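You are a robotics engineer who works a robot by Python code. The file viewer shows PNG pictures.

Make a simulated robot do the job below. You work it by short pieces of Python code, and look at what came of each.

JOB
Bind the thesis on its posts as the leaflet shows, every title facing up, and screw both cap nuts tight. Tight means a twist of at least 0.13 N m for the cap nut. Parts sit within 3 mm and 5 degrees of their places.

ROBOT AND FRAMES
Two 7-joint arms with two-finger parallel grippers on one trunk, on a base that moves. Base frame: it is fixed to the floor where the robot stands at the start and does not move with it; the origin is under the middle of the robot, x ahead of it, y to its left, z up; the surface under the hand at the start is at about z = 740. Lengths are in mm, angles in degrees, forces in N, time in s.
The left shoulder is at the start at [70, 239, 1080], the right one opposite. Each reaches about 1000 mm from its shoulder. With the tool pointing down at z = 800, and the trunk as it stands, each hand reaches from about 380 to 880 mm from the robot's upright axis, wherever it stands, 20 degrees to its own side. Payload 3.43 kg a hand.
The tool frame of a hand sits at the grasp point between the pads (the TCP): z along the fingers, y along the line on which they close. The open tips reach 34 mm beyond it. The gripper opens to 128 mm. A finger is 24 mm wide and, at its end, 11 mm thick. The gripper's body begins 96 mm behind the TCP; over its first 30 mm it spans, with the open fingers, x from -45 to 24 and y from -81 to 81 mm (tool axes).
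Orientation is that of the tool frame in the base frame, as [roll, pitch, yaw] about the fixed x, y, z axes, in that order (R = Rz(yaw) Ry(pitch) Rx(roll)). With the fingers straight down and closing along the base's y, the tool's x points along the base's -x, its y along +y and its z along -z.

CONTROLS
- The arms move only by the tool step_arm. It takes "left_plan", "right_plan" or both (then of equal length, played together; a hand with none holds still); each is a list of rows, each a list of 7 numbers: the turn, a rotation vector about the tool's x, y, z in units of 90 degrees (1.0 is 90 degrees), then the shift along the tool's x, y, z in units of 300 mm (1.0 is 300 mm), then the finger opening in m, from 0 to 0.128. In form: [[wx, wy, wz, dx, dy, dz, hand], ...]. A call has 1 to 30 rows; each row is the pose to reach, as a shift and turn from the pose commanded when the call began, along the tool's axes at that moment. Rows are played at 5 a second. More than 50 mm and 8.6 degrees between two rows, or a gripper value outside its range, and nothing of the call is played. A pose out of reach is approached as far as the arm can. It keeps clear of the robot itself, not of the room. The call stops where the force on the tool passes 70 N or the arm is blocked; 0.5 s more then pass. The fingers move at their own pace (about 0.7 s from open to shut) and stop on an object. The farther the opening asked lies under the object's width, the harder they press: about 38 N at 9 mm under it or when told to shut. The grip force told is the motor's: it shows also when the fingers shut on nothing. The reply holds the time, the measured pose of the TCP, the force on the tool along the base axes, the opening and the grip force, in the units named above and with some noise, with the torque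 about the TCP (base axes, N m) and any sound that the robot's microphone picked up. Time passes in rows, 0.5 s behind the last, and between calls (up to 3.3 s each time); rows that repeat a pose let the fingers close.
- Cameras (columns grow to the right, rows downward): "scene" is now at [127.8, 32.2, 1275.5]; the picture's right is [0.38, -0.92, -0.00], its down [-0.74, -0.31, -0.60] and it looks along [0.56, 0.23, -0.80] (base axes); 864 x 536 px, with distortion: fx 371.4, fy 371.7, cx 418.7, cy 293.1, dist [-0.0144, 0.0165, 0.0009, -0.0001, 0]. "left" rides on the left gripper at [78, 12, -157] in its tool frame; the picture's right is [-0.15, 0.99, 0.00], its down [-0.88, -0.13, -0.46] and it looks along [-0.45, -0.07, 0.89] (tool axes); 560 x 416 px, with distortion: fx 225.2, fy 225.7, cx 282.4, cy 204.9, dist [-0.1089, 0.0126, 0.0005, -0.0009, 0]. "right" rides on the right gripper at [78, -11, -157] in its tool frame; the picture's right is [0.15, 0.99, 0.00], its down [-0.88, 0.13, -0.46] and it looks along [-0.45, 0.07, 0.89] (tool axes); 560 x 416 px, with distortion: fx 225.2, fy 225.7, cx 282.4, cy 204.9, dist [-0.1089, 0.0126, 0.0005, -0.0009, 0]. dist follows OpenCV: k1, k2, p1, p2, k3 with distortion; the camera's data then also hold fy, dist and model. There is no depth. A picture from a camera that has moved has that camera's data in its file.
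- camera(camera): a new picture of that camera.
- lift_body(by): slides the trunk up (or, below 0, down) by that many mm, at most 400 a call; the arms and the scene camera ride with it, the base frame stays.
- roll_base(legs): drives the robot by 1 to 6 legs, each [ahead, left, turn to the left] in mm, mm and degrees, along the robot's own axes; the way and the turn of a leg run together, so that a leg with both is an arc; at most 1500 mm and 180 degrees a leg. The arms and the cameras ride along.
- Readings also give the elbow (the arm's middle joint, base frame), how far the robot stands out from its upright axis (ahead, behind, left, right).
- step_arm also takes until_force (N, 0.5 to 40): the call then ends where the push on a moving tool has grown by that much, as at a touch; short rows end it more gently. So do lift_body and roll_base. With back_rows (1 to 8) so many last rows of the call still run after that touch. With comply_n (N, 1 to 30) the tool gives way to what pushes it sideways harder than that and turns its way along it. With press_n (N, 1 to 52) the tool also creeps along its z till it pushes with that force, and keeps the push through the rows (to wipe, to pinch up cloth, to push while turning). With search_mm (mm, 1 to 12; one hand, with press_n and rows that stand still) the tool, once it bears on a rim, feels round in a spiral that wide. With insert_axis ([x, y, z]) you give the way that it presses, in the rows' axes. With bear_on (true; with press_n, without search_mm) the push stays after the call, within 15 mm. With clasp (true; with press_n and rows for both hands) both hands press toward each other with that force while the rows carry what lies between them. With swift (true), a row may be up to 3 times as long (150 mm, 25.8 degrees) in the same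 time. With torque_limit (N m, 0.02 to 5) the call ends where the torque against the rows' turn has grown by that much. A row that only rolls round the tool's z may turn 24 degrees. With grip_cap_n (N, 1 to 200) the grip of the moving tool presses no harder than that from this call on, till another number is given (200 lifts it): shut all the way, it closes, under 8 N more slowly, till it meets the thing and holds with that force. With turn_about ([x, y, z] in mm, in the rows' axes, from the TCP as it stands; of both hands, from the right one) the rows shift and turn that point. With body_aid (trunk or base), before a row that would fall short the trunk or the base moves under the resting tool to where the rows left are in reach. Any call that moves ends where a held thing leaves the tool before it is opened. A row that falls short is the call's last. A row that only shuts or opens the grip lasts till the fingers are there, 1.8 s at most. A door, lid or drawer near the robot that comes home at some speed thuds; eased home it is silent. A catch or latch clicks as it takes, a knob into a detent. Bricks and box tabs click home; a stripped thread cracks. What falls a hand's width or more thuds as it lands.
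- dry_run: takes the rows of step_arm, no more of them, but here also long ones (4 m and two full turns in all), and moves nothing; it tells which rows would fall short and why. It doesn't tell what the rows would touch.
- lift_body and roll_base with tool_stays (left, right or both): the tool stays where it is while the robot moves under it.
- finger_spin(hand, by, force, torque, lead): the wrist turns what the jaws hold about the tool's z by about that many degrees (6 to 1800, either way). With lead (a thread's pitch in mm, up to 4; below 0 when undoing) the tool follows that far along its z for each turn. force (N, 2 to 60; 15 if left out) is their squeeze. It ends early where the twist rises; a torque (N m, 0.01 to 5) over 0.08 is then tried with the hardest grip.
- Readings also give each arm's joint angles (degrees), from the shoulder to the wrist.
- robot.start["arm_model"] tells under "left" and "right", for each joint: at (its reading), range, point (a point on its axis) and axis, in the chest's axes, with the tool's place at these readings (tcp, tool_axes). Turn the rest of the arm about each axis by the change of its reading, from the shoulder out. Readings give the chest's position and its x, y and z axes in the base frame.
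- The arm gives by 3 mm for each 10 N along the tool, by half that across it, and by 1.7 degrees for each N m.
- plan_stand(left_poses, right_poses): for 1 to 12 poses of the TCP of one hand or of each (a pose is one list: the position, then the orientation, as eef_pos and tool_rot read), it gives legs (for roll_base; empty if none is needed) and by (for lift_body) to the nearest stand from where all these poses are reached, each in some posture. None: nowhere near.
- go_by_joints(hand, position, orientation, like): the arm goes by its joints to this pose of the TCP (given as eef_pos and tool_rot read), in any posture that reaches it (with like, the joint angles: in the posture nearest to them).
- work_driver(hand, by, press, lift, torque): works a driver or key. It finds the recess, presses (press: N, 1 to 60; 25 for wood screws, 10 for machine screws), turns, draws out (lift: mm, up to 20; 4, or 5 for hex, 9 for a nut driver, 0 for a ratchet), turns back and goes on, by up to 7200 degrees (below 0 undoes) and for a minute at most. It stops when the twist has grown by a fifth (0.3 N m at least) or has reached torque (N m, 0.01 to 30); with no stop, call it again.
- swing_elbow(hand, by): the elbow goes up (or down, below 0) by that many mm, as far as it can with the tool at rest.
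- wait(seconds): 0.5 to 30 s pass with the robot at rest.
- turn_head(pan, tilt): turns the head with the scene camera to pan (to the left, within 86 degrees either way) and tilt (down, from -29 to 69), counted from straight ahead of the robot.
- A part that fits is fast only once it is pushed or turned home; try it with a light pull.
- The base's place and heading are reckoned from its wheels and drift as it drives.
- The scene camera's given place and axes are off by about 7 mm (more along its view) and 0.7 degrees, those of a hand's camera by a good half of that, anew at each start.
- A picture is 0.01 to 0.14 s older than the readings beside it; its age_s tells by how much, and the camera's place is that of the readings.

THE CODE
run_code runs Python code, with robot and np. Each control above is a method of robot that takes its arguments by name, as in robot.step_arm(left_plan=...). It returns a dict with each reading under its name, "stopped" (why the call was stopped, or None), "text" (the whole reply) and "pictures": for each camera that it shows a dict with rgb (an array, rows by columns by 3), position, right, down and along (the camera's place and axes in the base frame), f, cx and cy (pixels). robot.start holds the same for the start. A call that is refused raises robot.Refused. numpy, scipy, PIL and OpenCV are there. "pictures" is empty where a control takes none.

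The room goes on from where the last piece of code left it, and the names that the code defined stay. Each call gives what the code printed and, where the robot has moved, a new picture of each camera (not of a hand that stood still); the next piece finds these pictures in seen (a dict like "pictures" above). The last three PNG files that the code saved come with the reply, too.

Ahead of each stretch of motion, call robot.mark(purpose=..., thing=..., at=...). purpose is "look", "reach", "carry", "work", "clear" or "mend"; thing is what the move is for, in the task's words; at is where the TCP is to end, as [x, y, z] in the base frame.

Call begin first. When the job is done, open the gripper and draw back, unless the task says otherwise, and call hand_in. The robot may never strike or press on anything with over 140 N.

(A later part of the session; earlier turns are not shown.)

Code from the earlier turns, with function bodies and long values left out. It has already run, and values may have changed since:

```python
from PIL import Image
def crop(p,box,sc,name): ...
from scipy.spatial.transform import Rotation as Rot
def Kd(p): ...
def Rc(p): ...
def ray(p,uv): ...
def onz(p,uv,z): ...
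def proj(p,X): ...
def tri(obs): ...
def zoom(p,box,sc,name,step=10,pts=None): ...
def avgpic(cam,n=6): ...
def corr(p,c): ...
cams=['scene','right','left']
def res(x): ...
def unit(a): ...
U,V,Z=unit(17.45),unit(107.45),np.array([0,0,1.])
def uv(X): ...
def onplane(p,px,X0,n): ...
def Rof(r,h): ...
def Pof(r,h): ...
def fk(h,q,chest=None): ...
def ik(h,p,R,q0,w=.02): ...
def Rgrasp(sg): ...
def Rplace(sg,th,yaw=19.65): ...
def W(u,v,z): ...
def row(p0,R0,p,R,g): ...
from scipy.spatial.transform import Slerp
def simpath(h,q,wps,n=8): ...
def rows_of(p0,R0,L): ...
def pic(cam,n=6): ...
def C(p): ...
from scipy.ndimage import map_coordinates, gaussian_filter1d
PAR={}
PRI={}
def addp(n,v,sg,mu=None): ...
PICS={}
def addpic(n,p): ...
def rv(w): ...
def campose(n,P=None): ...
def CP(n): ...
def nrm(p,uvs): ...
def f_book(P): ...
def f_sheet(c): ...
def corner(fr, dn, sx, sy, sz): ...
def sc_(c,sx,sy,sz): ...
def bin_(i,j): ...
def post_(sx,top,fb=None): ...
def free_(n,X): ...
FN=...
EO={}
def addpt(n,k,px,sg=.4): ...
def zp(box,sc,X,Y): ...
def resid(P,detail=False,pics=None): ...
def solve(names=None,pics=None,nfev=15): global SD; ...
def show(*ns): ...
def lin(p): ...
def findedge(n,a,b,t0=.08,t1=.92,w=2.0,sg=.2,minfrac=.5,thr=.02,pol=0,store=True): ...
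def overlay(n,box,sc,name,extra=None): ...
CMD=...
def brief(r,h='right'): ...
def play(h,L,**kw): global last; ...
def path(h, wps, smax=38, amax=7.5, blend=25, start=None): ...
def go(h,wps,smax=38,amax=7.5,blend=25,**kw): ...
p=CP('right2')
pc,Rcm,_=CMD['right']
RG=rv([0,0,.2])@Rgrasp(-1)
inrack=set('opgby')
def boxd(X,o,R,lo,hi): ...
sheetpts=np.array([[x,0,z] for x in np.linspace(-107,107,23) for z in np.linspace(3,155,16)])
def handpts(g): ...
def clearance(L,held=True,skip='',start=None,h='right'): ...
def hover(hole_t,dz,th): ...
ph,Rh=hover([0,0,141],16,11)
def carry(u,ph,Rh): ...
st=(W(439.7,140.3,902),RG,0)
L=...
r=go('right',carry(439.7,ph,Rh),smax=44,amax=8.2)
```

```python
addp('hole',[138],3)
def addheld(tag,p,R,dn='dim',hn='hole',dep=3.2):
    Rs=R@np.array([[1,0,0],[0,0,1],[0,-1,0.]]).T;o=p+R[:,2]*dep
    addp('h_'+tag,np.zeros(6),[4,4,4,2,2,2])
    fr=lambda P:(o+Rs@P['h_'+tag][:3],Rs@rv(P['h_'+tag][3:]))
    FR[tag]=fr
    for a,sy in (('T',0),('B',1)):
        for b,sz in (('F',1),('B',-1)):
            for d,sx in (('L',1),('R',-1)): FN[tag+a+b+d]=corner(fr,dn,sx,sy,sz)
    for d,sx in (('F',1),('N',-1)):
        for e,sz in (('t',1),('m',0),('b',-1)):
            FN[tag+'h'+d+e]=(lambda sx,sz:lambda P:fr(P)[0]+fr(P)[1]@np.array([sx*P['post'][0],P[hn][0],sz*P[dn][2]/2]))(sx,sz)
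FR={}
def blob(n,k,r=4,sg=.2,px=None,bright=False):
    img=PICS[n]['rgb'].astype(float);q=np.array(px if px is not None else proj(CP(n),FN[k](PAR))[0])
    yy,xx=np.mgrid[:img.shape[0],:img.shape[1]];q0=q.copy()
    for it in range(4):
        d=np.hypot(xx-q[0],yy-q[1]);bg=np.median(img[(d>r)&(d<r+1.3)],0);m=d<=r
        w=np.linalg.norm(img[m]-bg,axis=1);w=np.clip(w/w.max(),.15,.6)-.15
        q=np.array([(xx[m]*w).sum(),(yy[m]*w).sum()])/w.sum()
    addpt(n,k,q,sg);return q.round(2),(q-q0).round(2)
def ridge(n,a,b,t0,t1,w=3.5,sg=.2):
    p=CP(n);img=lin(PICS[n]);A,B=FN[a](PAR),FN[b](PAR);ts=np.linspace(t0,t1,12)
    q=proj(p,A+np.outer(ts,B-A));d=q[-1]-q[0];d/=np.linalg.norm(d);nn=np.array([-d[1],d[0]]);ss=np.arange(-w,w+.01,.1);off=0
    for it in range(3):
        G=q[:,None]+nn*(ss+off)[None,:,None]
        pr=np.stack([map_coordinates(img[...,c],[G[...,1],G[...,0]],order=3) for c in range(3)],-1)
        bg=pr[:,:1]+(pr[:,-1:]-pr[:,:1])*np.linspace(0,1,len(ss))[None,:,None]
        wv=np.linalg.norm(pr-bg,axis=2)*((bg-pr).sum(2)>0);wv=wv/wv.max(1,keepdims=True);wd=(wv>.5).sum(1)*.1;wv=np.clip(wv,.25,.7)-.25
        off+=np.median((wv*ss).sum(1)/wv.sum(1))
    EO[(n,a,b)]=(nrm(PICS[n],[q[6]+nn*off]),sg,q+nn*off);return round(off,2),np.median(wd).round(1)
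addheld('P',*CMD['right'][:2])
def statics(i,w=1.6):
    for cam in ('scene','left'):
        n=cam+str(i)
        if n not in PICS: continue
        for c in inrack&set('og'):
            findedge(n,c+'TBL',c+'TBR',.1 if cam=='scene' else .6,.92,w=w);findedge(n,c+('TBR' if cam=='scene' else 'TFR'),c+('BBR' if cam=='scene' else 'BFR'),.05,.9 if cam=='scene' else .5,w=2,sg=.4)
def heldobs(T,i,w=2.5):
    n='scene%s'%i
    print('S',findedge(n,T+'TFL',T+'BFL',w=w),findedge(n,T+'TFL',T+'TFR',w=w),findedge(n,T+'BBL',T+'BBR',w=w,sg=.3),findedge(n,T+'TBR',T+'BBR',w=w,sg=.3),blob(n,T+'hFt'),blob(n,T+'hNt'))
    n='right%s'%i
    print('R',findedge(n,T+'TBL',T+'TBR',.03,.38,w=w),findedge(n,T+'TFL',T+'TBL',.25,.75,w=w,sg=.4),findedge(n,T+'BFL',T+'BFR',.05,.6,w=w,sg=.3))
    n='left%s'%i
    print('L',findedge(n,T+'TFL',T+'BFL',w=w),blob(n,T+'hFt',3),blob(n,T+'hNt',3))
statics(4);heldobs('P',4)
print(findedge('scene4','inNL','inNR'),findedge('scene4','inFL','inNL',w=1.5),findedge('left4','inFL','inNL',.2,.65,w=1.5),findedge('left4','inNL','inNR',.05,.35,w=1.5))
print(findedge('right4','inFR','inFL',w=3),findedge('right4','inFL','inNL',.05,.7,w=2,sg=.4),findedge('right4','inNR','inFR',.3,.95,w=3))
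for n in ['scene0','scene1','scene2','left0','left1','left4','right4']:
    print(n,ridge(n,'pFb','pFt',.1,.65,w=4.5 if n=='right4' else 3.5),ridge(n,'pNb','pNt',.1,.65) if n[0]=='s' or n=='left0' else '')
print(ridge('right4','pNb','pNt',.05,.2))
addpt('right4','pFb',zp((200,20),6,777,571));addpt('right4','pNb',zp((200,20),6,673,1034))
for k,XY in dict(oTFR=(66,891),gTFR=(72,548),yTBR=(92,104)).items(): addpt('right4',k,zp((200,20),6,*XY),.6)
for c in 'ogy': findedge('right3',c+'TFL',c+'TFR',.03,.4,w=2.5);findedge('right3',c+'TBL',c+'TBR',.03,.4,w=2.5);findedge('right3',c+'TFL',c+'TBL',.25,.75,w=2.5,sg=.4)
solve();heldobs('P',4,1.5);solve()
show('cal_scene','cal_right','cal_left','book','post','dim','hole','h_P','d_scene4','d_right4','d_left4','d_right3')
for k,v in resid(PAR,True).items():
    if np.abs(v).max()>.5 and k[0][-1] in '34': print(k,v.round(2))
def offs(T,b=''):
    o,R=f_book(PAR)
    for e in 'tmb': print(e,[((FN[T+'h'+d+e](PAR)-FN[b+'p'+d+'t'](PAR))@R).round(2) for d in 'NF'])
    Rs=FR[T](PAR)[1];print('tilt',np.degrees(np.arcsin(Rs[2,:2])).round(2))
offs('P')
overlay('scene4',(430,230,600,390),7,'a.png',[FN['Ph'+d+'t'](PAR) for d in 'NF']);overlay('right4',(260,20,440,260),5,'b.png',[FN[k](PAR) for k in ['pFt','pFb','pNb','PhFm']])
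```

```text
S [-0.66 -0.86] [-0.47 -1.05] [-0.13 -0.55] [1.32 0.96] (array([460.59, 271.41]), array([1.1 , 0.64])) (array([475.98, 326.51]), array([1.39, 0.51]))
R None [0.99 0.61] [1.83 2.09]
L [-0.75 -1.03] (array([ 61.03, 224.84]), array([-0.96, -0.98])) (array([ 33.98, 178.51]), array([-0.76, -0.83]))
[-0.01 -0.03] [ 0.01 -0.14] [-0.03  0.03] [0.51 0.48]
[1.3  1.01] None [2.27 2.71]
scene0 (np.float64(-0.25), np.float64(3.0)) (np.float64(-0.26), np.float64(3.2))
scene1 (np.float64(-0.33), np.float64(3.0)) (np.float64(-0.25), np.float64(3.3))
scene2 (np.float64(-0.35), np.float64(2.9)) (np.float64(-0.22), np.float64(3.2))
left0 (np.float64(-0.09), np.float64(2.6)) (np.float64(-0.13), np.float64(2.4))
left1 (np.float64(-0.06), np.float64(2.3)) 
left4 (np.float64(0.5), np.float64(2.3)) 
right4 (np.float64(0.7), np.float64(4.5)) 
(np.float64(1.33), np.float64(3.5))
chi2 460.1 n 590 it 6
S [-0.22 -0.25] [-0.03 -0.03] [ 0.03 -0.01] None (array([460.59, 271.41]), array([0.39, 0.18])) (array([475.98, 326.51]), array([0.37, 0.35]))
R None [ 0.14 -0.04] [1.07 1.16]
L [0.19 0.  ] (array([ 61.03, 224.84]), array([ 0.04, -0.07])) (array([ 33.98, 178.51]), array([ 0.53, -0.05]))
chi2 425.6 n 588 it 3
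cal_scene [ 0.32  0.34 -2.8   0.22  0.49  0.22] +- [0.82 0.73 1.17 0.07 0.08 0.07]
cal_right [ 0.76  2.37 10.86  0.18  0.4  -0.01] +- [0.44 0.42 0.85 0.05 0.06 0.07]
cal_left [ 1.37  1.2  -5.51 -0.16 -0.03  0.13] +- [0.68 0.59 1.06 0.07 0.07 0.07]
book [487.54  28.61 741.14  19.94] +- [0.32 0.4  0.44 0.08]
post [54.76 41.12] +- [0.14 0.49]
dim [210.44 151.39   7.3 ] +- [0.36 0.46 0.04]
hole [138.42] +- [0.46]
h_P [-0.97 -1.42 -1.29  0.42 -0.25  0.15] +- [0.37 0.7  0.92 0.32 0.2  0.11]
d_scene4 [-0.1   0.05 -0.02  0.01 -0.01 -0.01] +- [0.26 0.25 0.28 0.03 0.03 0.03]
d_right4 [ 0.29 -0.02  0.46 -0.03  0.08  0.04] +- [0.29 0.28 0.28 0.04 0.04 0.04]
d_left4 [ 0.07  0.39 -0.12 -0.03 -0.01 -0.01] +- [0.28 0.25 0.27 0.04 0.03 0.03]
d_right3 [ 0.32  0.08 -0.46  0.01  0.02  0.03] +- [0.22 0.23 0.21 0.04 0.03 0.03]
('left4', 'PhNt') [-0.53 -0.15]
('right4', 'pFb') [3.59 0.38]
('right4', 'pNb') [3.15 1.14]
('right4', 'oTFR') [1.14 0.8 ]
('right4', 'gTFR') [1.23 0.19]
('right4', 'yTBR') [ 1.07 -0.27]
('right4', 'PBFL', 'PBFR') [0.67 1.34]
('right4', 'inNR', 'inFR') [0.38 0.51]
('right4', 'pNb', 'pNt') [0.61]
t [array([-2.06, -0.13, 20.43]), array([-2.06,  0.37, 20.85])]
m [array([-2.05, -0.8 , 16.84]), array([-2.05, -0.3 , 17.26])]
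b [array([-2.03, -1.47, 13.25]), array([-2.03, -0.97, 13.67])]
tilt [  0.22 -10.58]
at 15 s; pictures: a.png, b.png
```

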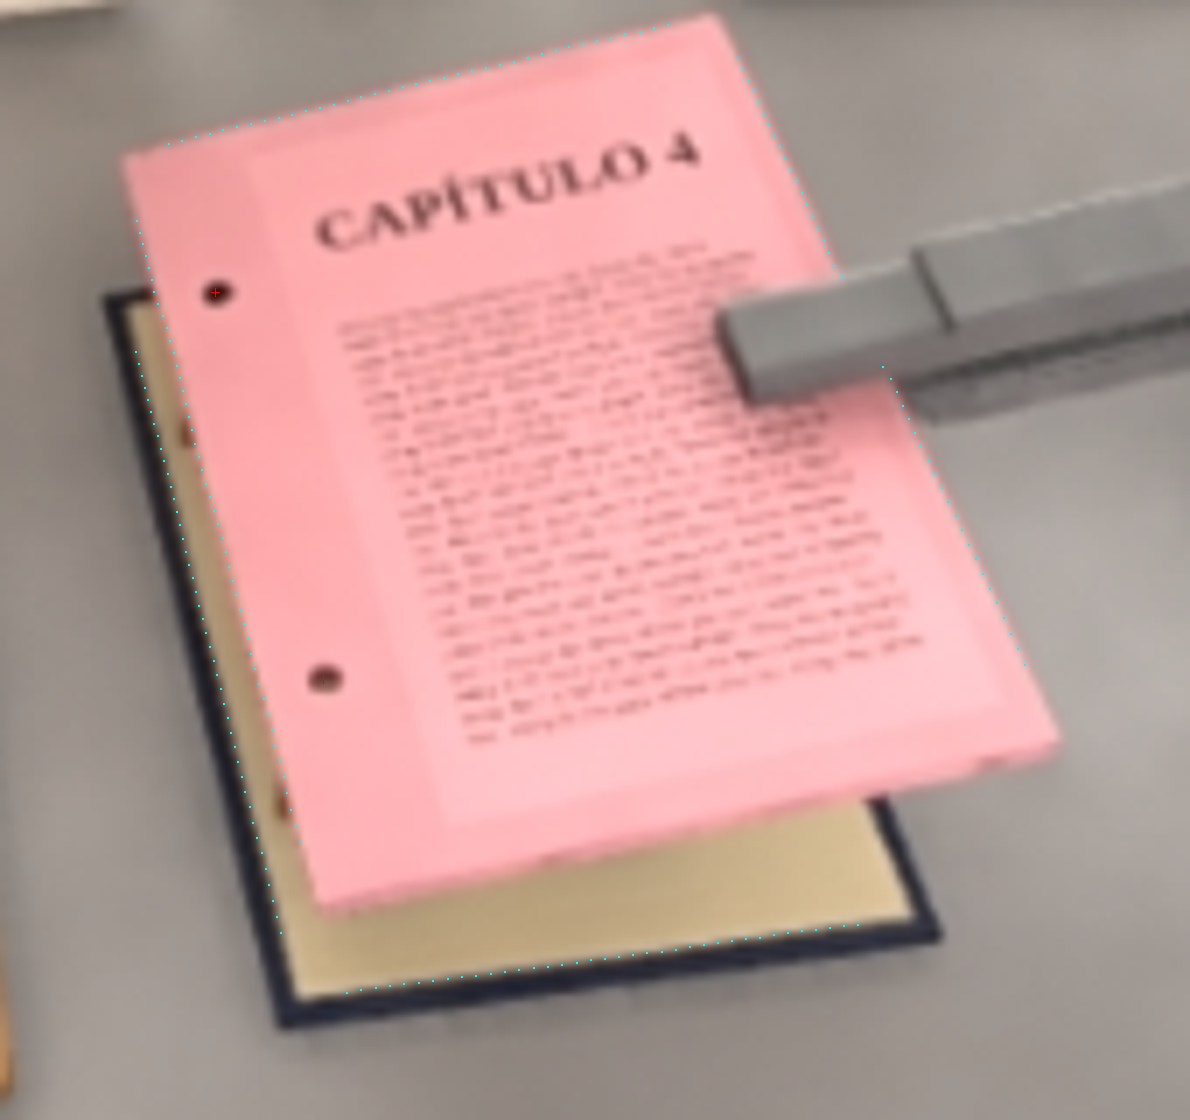

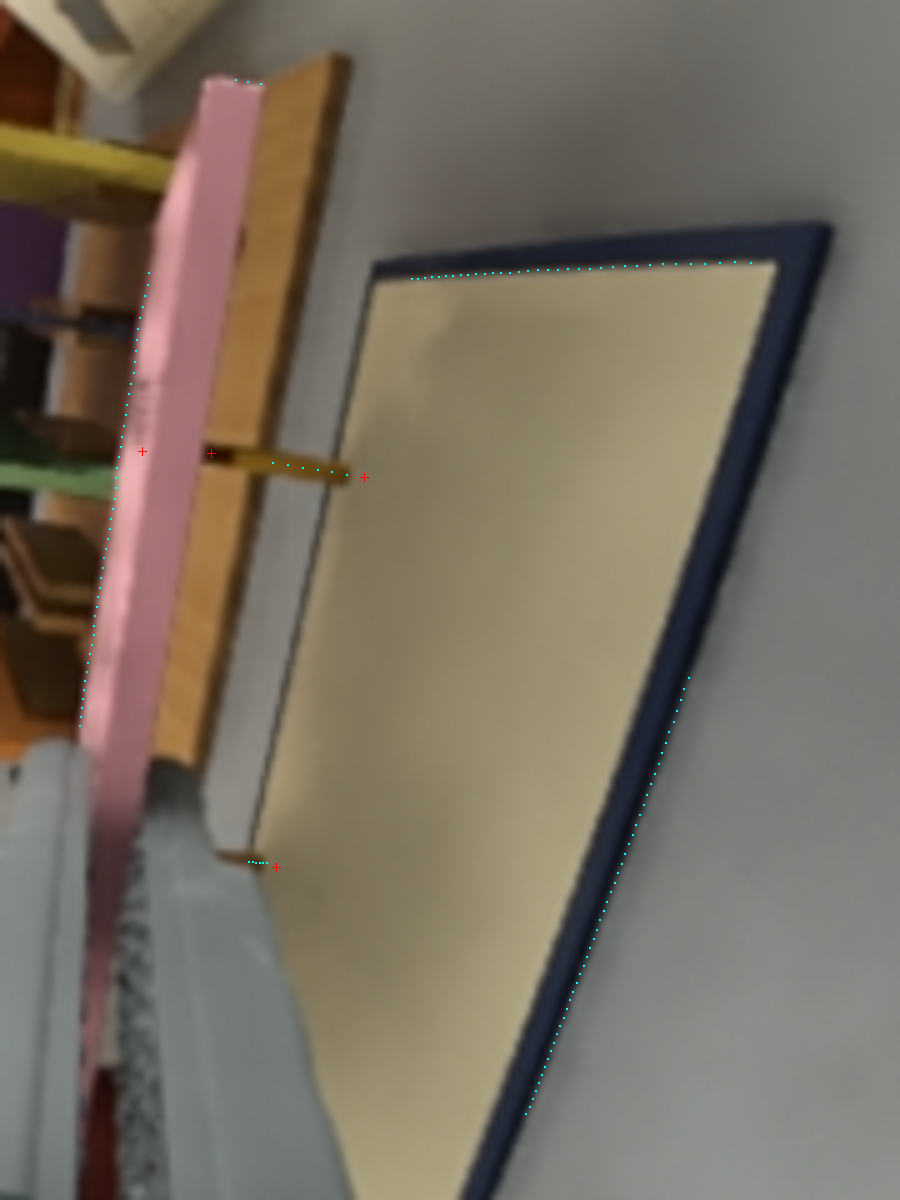

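```python
EO.pop(('right4','inNR','inFR'))
for n in PICS:
    if n.startswith('right'): PRI['d_'+n]=(np.zeros(6),np.array([.7,.7,.7,.12,.12,.12]))
solve()
print(findedge('right4','inFR','inFL',w=2),findedge('right4','inFL','inNL',.05,.7,w=1.2,sg=.4),findedge('right4','inNR','inFR',.3,.95,w=2.5))
heldobs('P',4,2);solve()
show('cal_scene','cal_right','cal_left','book','binner','post','dim','hole','h_P','d_scene4','d_right4','d_left4','d_right3','d_right2','sh_p')
for k,v in resid(PAR,True).items():
    if (np.abs(v).max()>.5 and k[0][-1] in '34') or k[1][:2] in('pF','pN','Ph'): print(k,v.round(2))
offs('P')
overlay('right4',(260,20,440,260),5,'b.png',[FN[k](PAR) for k in ['pFt','pFb','pNb','PhFm','PTFL','PTBL']])
```

```text
chi2 251.8 n 586 it 3
[-0.01 -0.03] [-0.28 -0.16] [-0.12 -0.2 ]
S [-0.14 -0.06] [ 0.06 -0.15] [0.18 0.07] None (array([460.59, 271.41]), array([-0.,  0.])) (array([475.98, 326.51]), array([-0.01,  0.01]))
R [0.18 0.46] [-0.01  0.11] [-0.08  0.21]
L [0.18 0.01] (array([ 61.03, 224.84]), array([-0.16, -0.01])) (array([ 33.98, 178.51]), array([0.11, 0.01]))
chi2 253.5 n 592 it 1
cal_scene [ 1.01 -1.52 -3.45  0.18  0.38  0.17] +- [0.87 0.83 1.37 0.07 0.08 0.07]
cal_right [ 1.16  3.58  9.24  0.26  0.38 -0.08] +- [0.57 0.58 1.03 0.07 0.08 0.09]
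cal_left [ 1.39  2.21 -6.89 -0.06 -0.08  0.05] +- [0.86 0.74 1.19 0.07 0.07 0.08]
book [486.82  29.43 744.92  20.03] +- [0.5  0.6  0.73 0.09]
binner [ 101.42 -101.48    8.26 -135.22] +- [0.29 0.26 0.17 0.34]
post [54.81 40.53] +- [0.15 0.48]
dim [210.1  150.71   7.29] +- [0.43 0.47 0.05]
hole [137.27] +- [0.42]
h_P [-0.35 -0.8   1.93 -0.32  0.2   0.14] +- [0.57 0.86 0.7  0.13 0.15 0.12]
d_scene4 [-0.04 -0.01 -0.01  0.01 -0.    0.  ] +- [0.26 0.25 0.28 0.03 0.03 0.03]
d_right4 [ 0.39  0.28  0.   -0.06  0.08 -0.01] +- [0.61 0.61 0.6  0.09 0.09 0.09]
d_left4 [ 0.11  0.42 -0.01 -0.02  0.01 -0.03] +- [0.28 0.25 0.27 0.04 0.03 0.03]
d_right3 [-0.02 -0.   -0.53  0.03  0.02  0.04] +- [0.47 0.48 0.42 0.09 0.08 0.07]
d_right2 [-0.35  0.05  0.73  0.09 -0.03 -0.05] +- [0.47 0.48 0.42 0.08 0.08 0.07]
sh_p [439.95 140.37 900.43   0.05   0.04   0.28] +- [0.48 0.55 0.81 0.17 0.07 0.09]
('scene0', 'pNb') [ 0.12 -0.1 ]
('right0', 'pNb') [0.32 0.02]
('left0', 'pNb') [ 0.28 -0.15]
('scene0', 'pNt') [ 0.09 -0.31]
('right0', 'pNt') [0.21 0.09]
('left0', 'pNt') [0.06 0.11]
('scene0', 'pFb') [-0.01  0.  ]
('right0', 'pFb') [0.27 0.24]
('left0', 'pFb') [ 0.25 -0.26]
('scene0', 'pFt') [-0.07 -0.25]
('right0', 'pFt') [ 0.09 -0.24]
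('left0', 'pFt') [0.26 0.23]
('scene1', 'pNb') [-0.38 -0.02]
('scene1', 'pNt') [-0.04 -0.39]
('scene1', 'pFb') [-0.19  0.4 ]
('scene1', 'pFt') [-0.31  0.6 ]
('right1', 'pNb') [-0.03  0.03]
('right1', 'pNt') [0.17 0.  ]
('right1', 'pFb') [ 0.13 -0.03]
('right1', 'pFt') [-0.04  0.31]
('left1', 'pFb') [ 0.21 -0.23]
('left1', 'pFt') [0.68 0.3 ]
('left1', 'pNt') [0.04 0.34]
('scene4', 'PhFt') [-0. -0.]
('scene4', 'PhNt') [-0.02 -0.05]
('left4', 'PhFt') [0.26 0.01]
('left4', 'PhNt') [-0.22  0.01]
('right4', 'pFb') [-0.13 -0.04]
('right4', 'pNb') [0.03 0.31]
('scene0', 'pFb', 'pFt') [-0.07]
('scene0', 'pNb', 'pNt') [-0.05]
('scene1', 'pFb', 'pFt') [-0.14]
('scene1', 'pNb', 'pNt') [-0.03]
('scene2', 'pFb', 'pFt') [-0.16]
('scene2', 'pNb', 'pNt') [0.01]
('left0', 'pFb', 'pFt') [-0.03]
('left0', 'pNb', 'pNt') [-0.05]
('left1', 'pFb', 'pFt') [-0.01]
('left4', 'pFb', 'pFt') [0.04]
('right4', 'pFb', 'pFt') [0.06]
('right4', 'pNb', 'pNt') [-0.04]
t [array([-0.99, -1.16, 19.15]), array([-0.99, -1.01, 18.73])]
m [array([-1.01, -1.88, 15.58]), array([-1.01, -1.73, 15.15])]
b [array([-1.02, -2.59, 12.01]), array([-1.02, -2.44, 11.58])]
tilt [ -0.22 -11.32]
at 15 s; pictures: b.png
```

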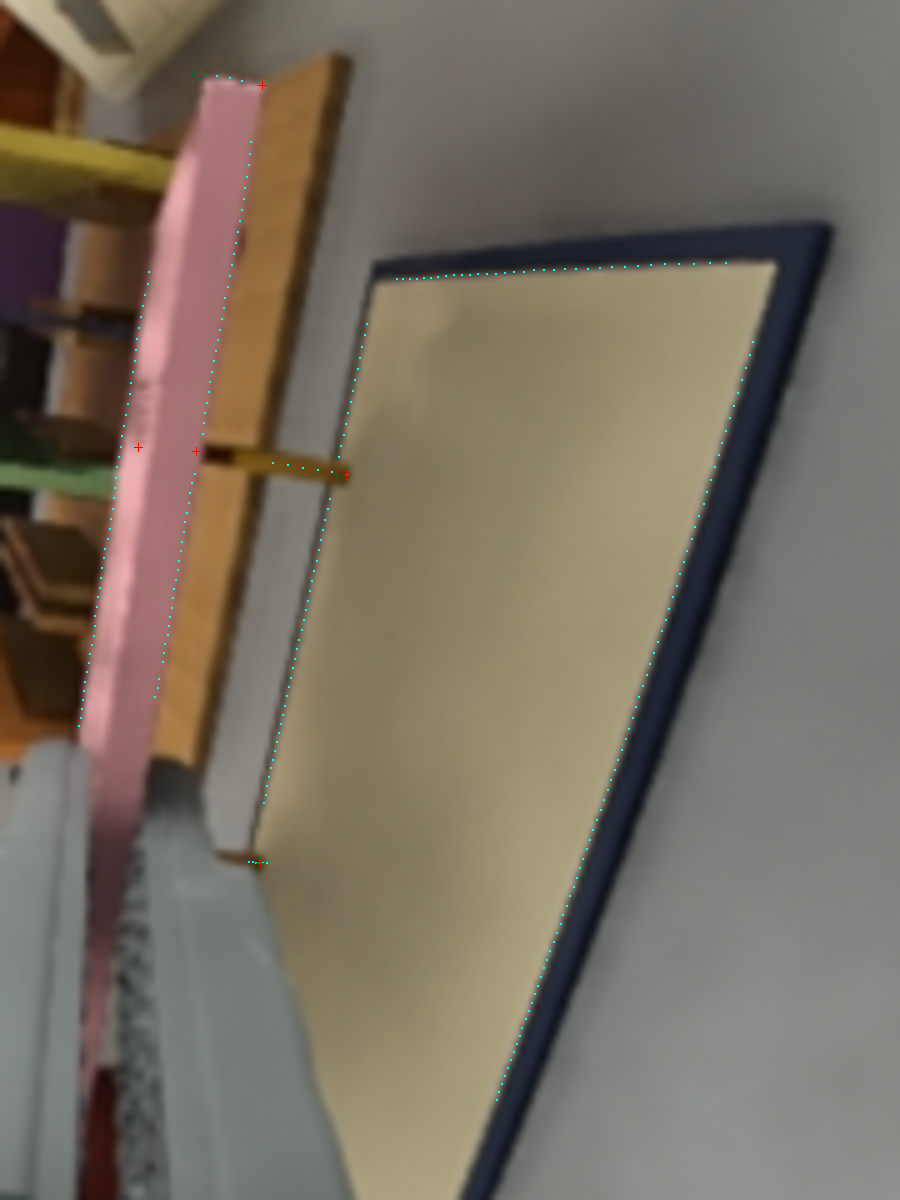

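```python
Rb=f_book(PAR)[1];p,R,_=CMD['right'];pH=p.copy()
L=[(p+Rb@np.array(d),R,0) for d in [(.7,1.7,-4),(1,2.4,-8),(1,2.4,-10.5),(1,2.35,-12.5),(1,2.2,-14.5),(1,2,-16.5),(1,1.8,-19),(1,1.8,-22),(1,1.8,-25)]]
r=play('right',L,until_force=2.5)
for c in cams: addpic(c+'5',pic(c))
zoom(PICS['scene5'],(430,230,700,390),5,'a.png');zoom(PICS['right5'],(230,20,400,220),5,'b.png');zoom(PICS['left5'],(0,130,130,260),7,'c.png')
```

```text
t 17.4 uvz [ 478.8 -255.2  800.7] err [-1.2 -0.2 -0.6] [-0.1  0.1  0.1] F [-0.8  0.6 -1.8] M [-0.13 -0.03  0.01] open 6.3 38.0 stop None
   > right joints allow a turn about the tool's z of: [220.0, -160.0]
at 17 s; pictures: scene, right, a.png, b.png, c.png
```

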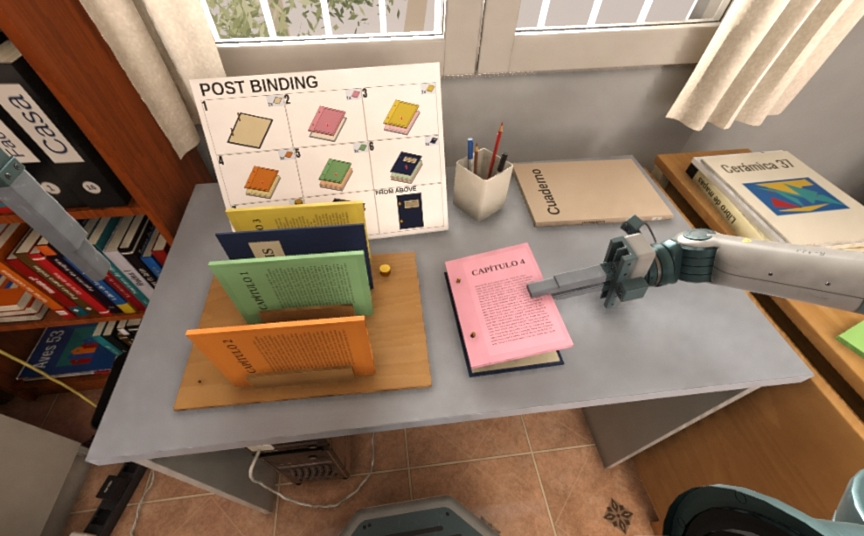

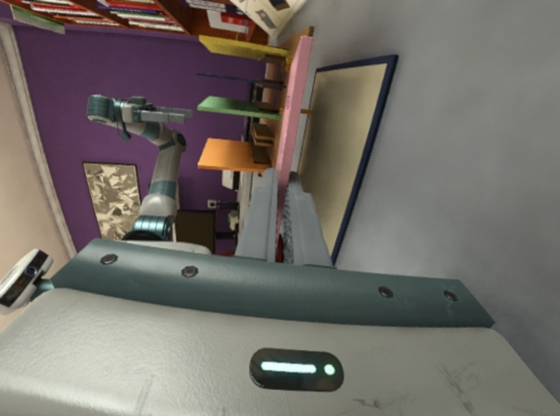

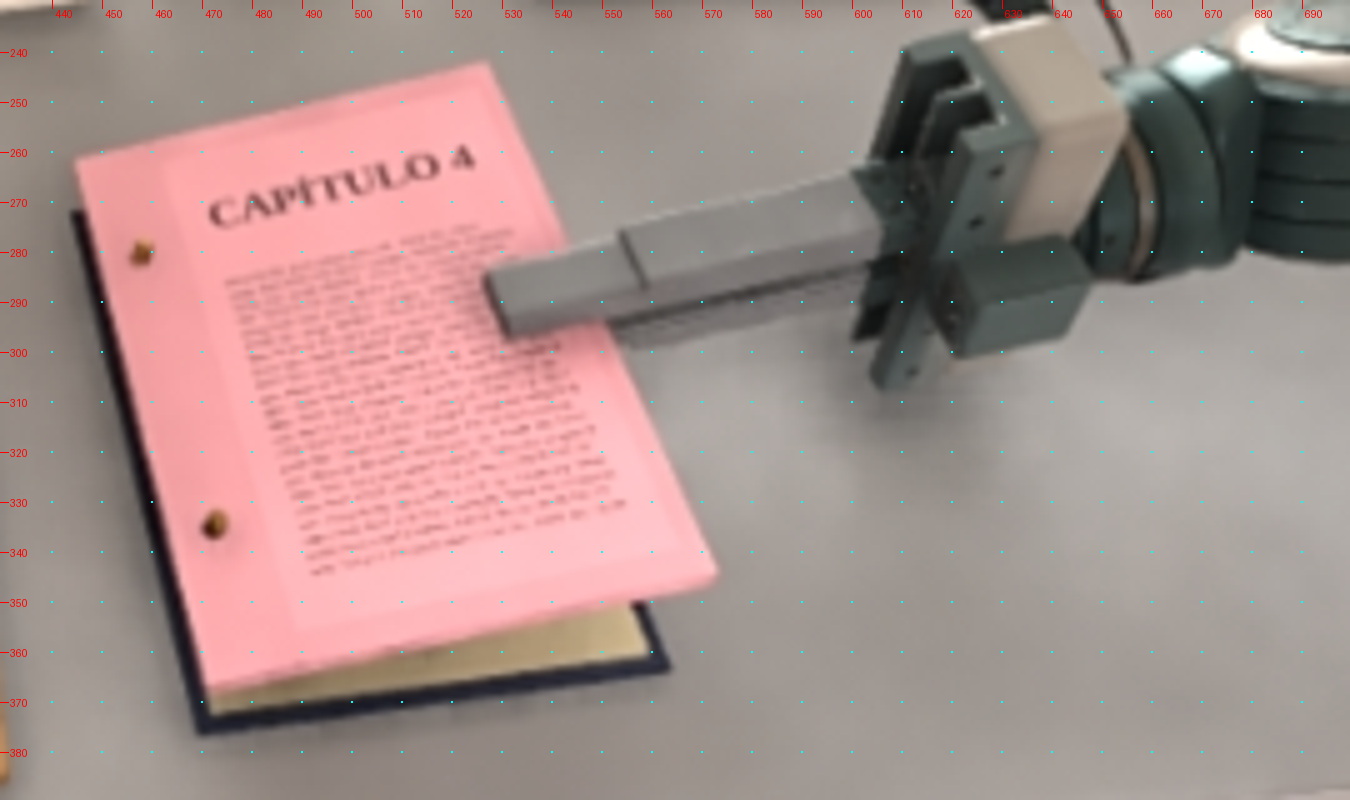

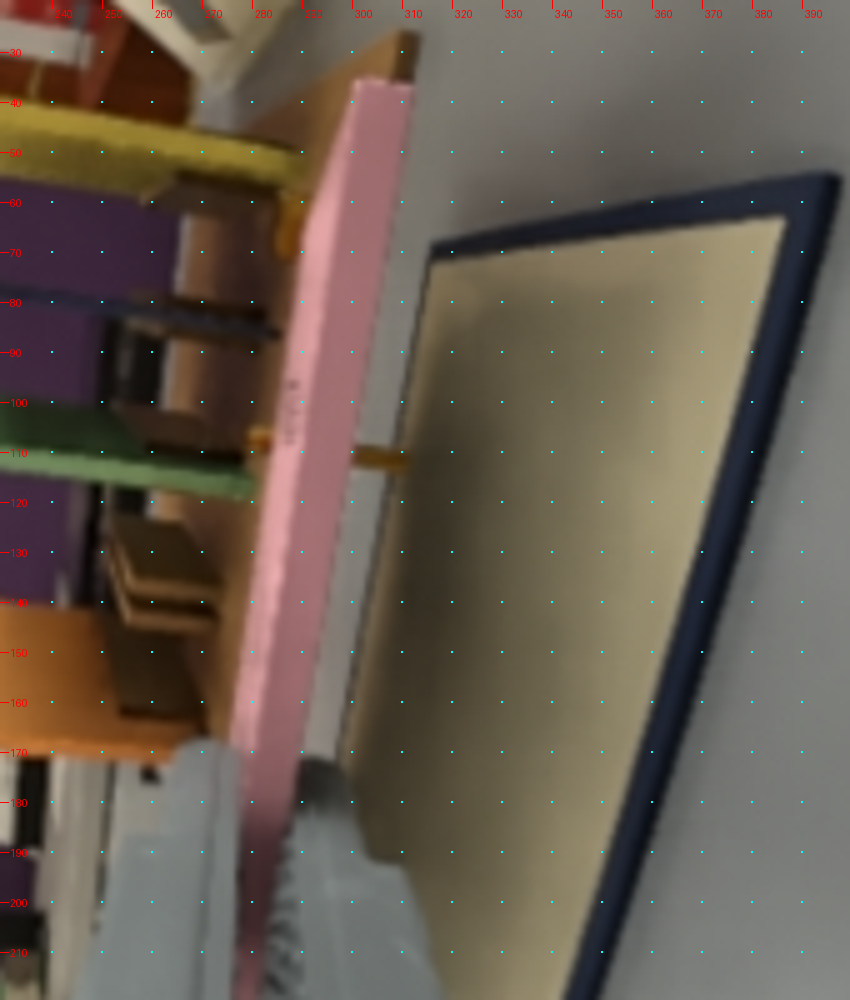

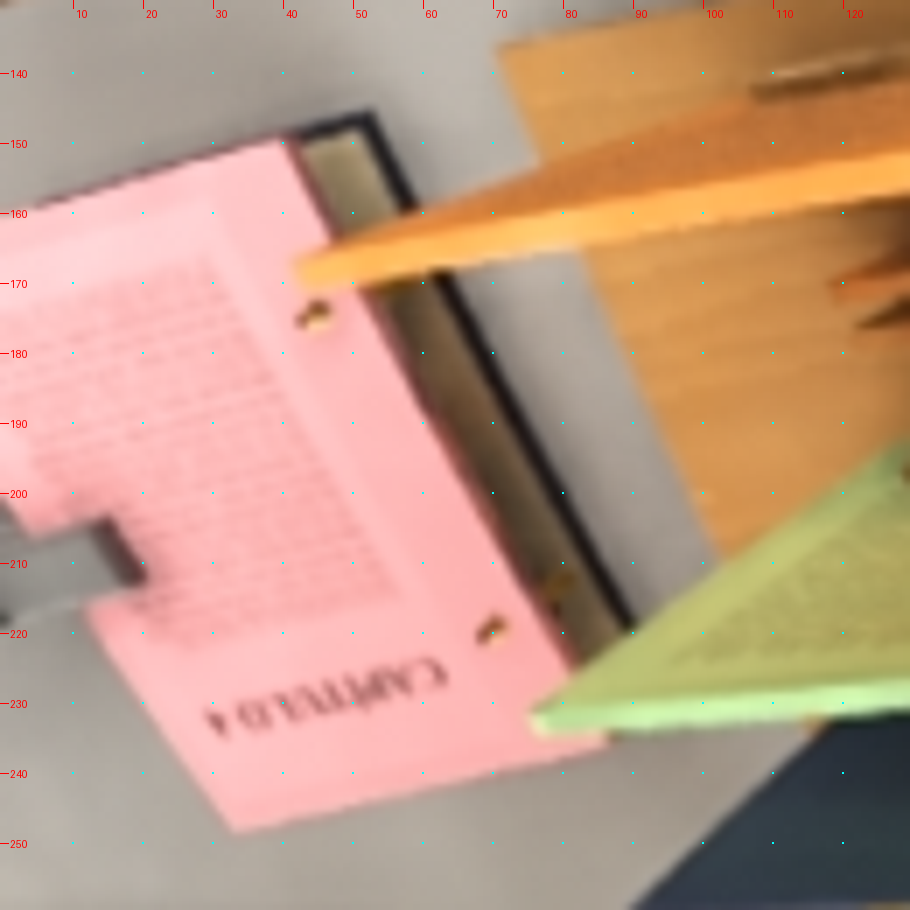

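```python
def release(ztop,t=7):
    p,R,_=CMD['right'];ax=R[:,0];B=np.cross(Z,ax);B/=np.linalg.norm(B)
    th0=np.degrees(np.arcsin(-R[2,2]));tip0=p+R@np.array([0,12,34.]);zf=ztop+13.5
    L=[(p,R,15),(p,R,24)]
    for db,f,dz,th,g in [(-.3,.3,0,th0+2,32),(-.8,.58,0,th0+5,39),(-2,.83,0,max(th0+8,19),44),(-5,.97,0,23,46),(-12,1,0,25,46),(-24,1,0,26,46),(-39,1,0,27,46),(-54,1,5,30,46),(-62,1,18,35,46)]:
        R1=rv(-ax*(th-th0))@R;tip=tip0+B*db+Z*((zf-tip0[2])*f+dz)
        L.append((tip-R1@np.array([0,g/2,34]),R1,g))
    return L
L=release(744.9)
for p,R,g in L: print(uv(p),np.degrees(np.arcsin(-R[2,2])).round(1),g,(handpts(g)@R.T+p)[:,2].min().round(1))
robot.mark(purpose='clear',thing='pink chapter',at=L[-1][0].tolist())
r=play('right',L)
for c in cams: addpic(c+'6',pic(c))
zoom(PICS['scene6'],(430,230,700,390),5,'a.png');zoom(PICS['right6'],(180,0,400,260),4,'b.png');zoom(PICS['left6'],(0,130,130,260),7,'c.png')
```

```text
[ 480.  -255.1  801.3] 11.0 15 752.9
[ 480.  -255.1  801.3] 11.0 24 752.9
[ 480.  -253.8  798.9] 13.0 32 754.2
[ 479.9 -252.1  796.9] 16.0 39 758.0
[ 479.9 -251.   794.5] 19.0 44 752.2
[ 479.9 -251.3  793.6] 23.0 46 749.0
[ 480.1 -257.1  793.6] 25.0 46 748.4
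[ 480.6 -268.4  794. ] 26.0 46 748.5
[ 481.3 -282.8  794.3] 27.0 46 748.6
[ 481.9 -295.9  800.3] 30.0 46 753.9
[ 482.1 -300.6  814.7] 35.0 46 767.4
t 20.7 uvz [ 481.  -300.2  815. ] err [-1.1  0.4  0.3] [ 0.  -0.1 -0.1] F [-0.5 -0.4  0. ] M [-0.01 -0.01 -0.02] open 47.1 0.1 stop None
   > right joints allow a turn about the tool's z of: [170.0, -180.0]
at 21 s; pictures: scene, right, a.png, b.png, c.png
```

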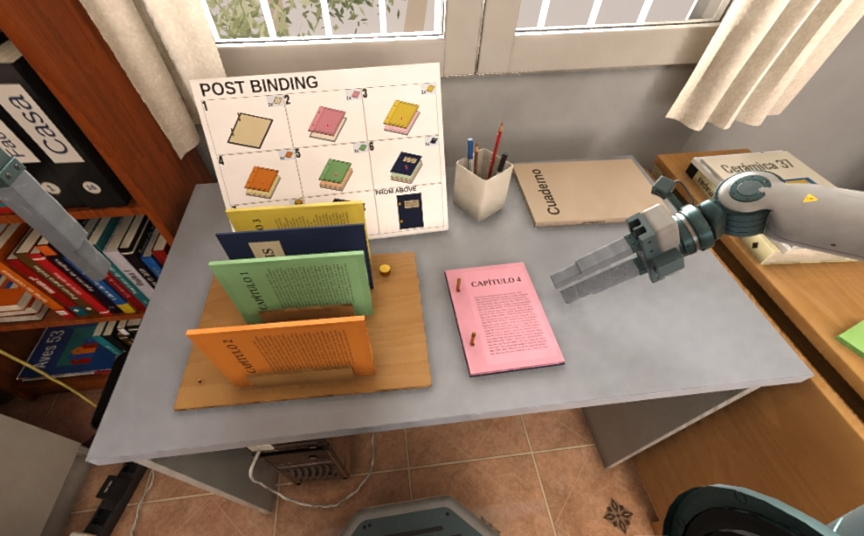

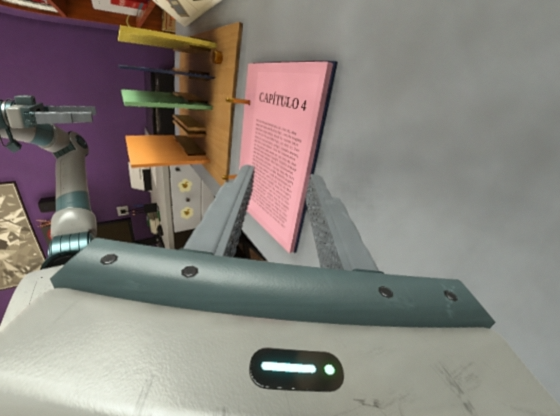

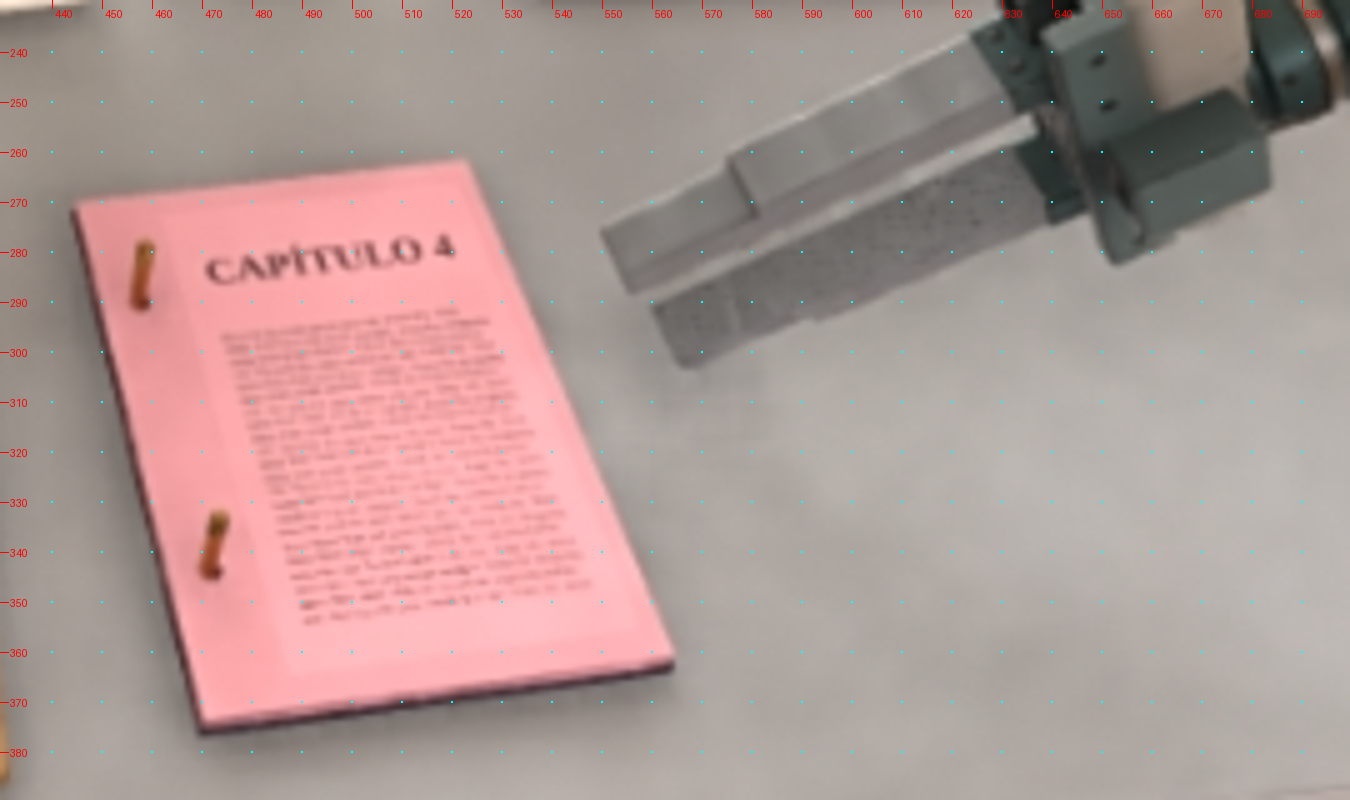

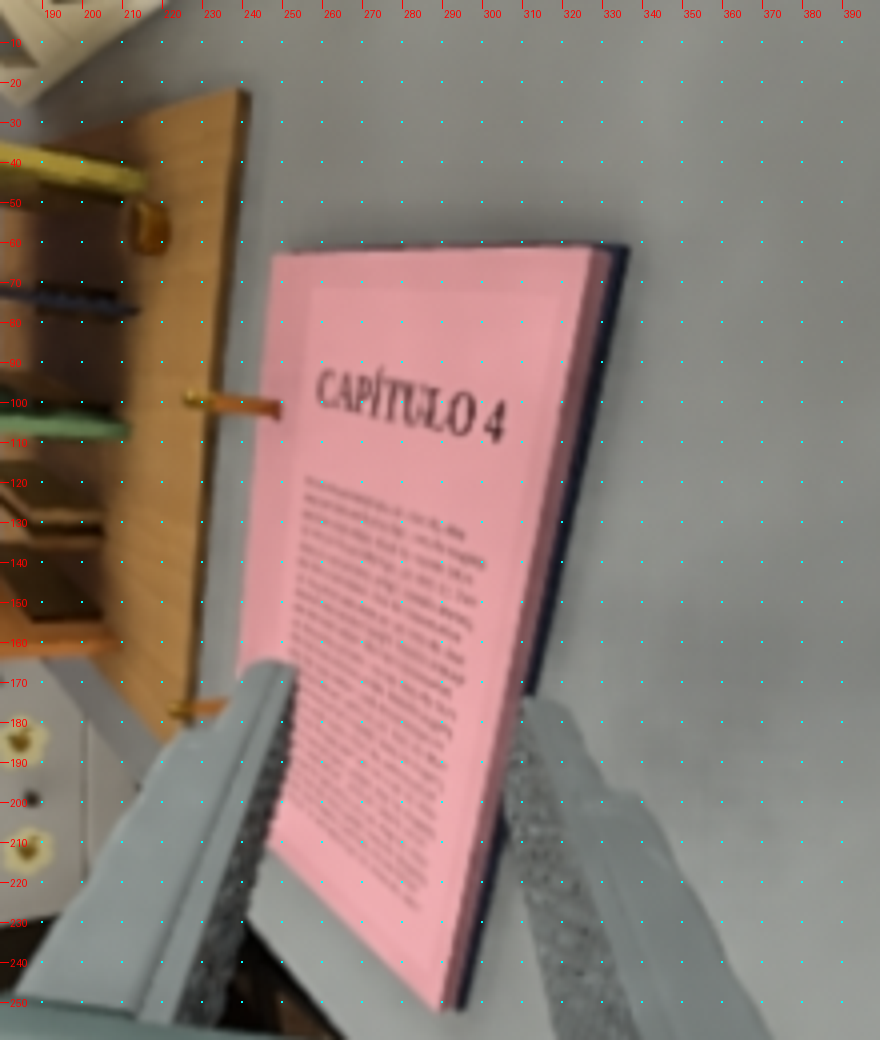

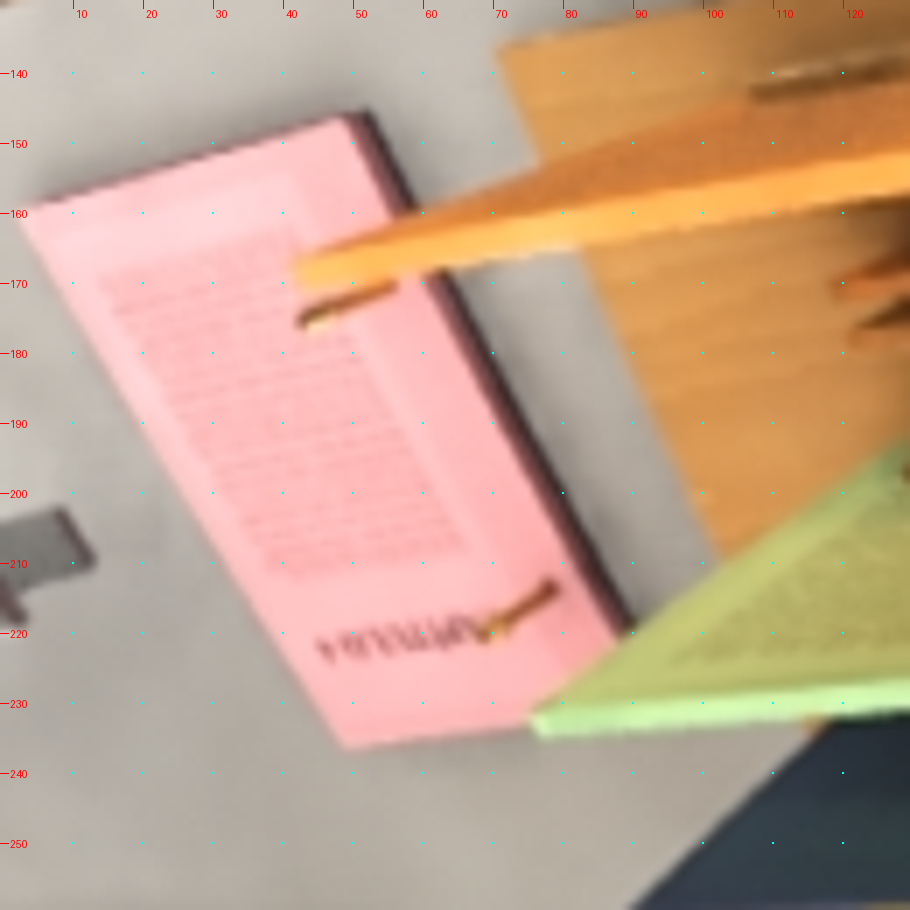

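```python
def postcheck(i,t0=.3,t1=.7):
    for cam in cams:
        n=cam+str(i);o=[]
        for d in 'FN':
            if cam=='right' and d=='N': continue
            o.append(ridge(n,'p'+d+'b','p'+d+'t',t0,t1,w=4.5 if cam=='right' else 3.5)[0]);EO.pop((n,'p'+d+'b','p'+d+'t'))
        print(n,o)
statics(6);solve(['d_scene6','d_left6'],['scene6','left6']);postcheck(6)
show('sh_y','sh_o','sh_g','sh_b')
def toRack(u,v):
    p,R,_=CMD['right'];Rm=Slerp([0,1],Rot.from_matrix([R,RG]))
    return [(W((p@U*2+u)/3,-190,940),Rm(.5).as_matrix(),42),(W(u,0,975),RG,36),(W(u,v,975),RG,34),(W(u,v,945),RG,34)]
wp=toRack(603.9,140.9);clearance(path('right',wp,smax=44,amax=8.2),held=False)
robot.mark(purpose='reach',thing='yellow chapter',at=W(603.9,140.9,902).tolist())
r=go('right',wp,smax=44,amax=8.2)
def rackcheck(c,i):
    n='right%s'%i;addpic(n,pic('right'))
    print(findedge(n,c+'TFL',c+'TFR',.03,.4,w=2.5,store=False),findedge(n,c+'TBL',c+'TBR',.03,.4,w=2.5,store=False),findedge(n,c+'TFL',c+'TBL',.25,.75,w=2.5,store=False))
    overlay(n,(200,20,400,240),4,'a.png',[FN[c+'T'+f+'L'](PAR) for f in 'FB'])
rackcheck('y',7)
```

```text
chi2 7.5 n 14 it 2
scene6 [np.float64(-0.17), np.float64(0.11)]
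right6 [np.float64(0.1)]
left6 [np.float64(0.06), np.float64(-0.12)]
sh_y [603.69 140.84 900.64   1.93  -0.03   0.23] +- [0.]
sh_o [385.29 140.05 900.24   0.08  -0.02   0.26] +- [0.]
sh_g [494.65 140.48 900.52   0.05   0.01   0.3 ] +- [0.]
sh_b [550.31 141.36 901.25   0.61  -0.06   0.17] +- [0.]
18 {'table': (30.0, 0), 'posts': (118.3, 3), 'cup': (111.5, 3), 'leaf': (127.6, 17), 'b': (24.2, 17), 'o': (177.3, 10), 'g': (78.4, 17), 'y': (16.8, 17)}
t 25.0 uvz [603.2 143.6 943.2] err [-0.7  2.7 -1.8] [-0.1  -0.    0.15] F [0.  0.1 0. ] M [-0.01  0.01  0.01] open 35.1 0.1 stop None
   > right joints allow a turn about the tool's z of: [210.0, -160.0]
[-0.73 -0.57] [-0.61 -0.59] [1.38 1.49]
at 25 s; pictures: scene, right, a.png
```

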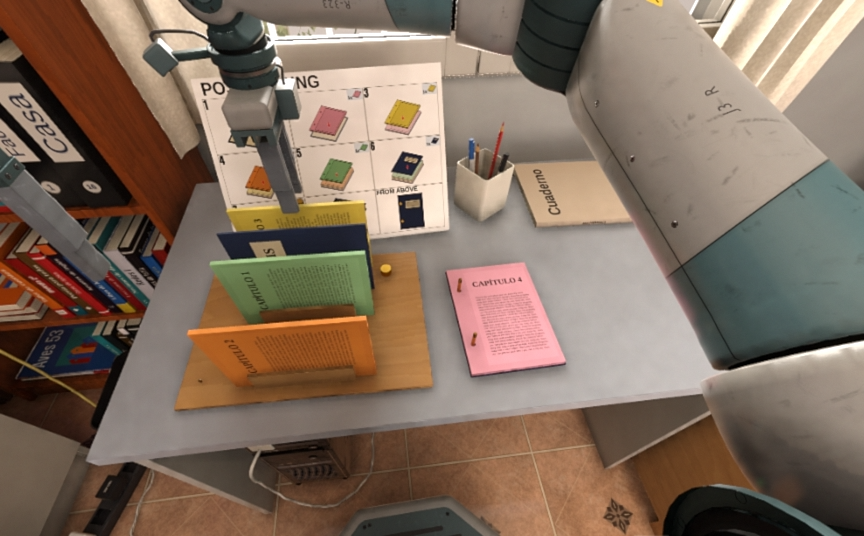

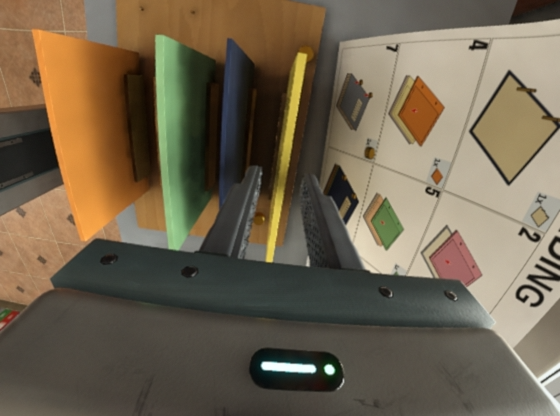

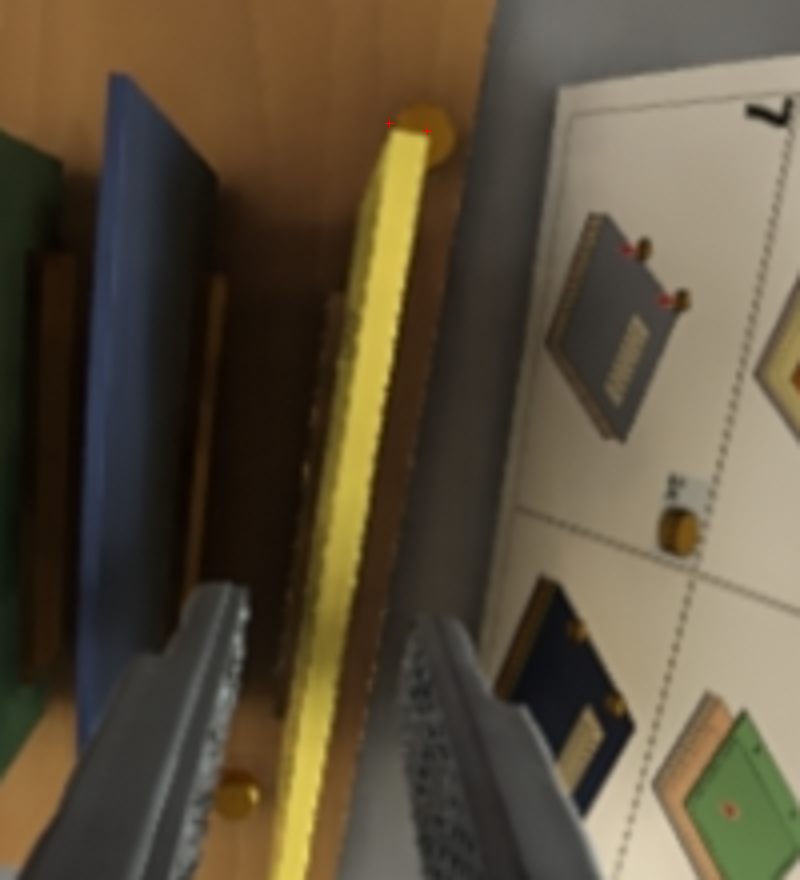

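```python
def grasp(u,v,z=902):
    pg=W(u,v,z)
    L=path('right',[(W(u,v,z+28),RG,32),(pg,RG,22)],smax=20,blend=10)+[(pg,RG,12),(pg,RG,0),(pg,RG,0)]
    return play('right',L)
r=grasp(604.7,137.6,903.5)
addpic('right8',pic('right'))
def cmp(ns,box,sc,name):
    ims=[]
    for n in ns: zoom(PICS[n],box,sc,'/tmp/t.png');ims.append(np.array(Image.open('/tmp/t.png')))
    Image.fromarray(np.hstack(ims)).save(name)
cmp(['right3','right8'],(270,20,330,120),8,'a.png')
```

```text
t 28.3 uvz [603.6 139.4 902.6] err [-1.1  1.8 -0.9] [-0.    0.1   0.25] F [0.1 0.4 1.8] M [-0.14 -0.02  0.03] open 6.3 38.1 stop None
   > right joints allow a turn about the tool's z of: [190.0, -160.0]
at 28 s; pictures: scene, right, t.png, a.png
```

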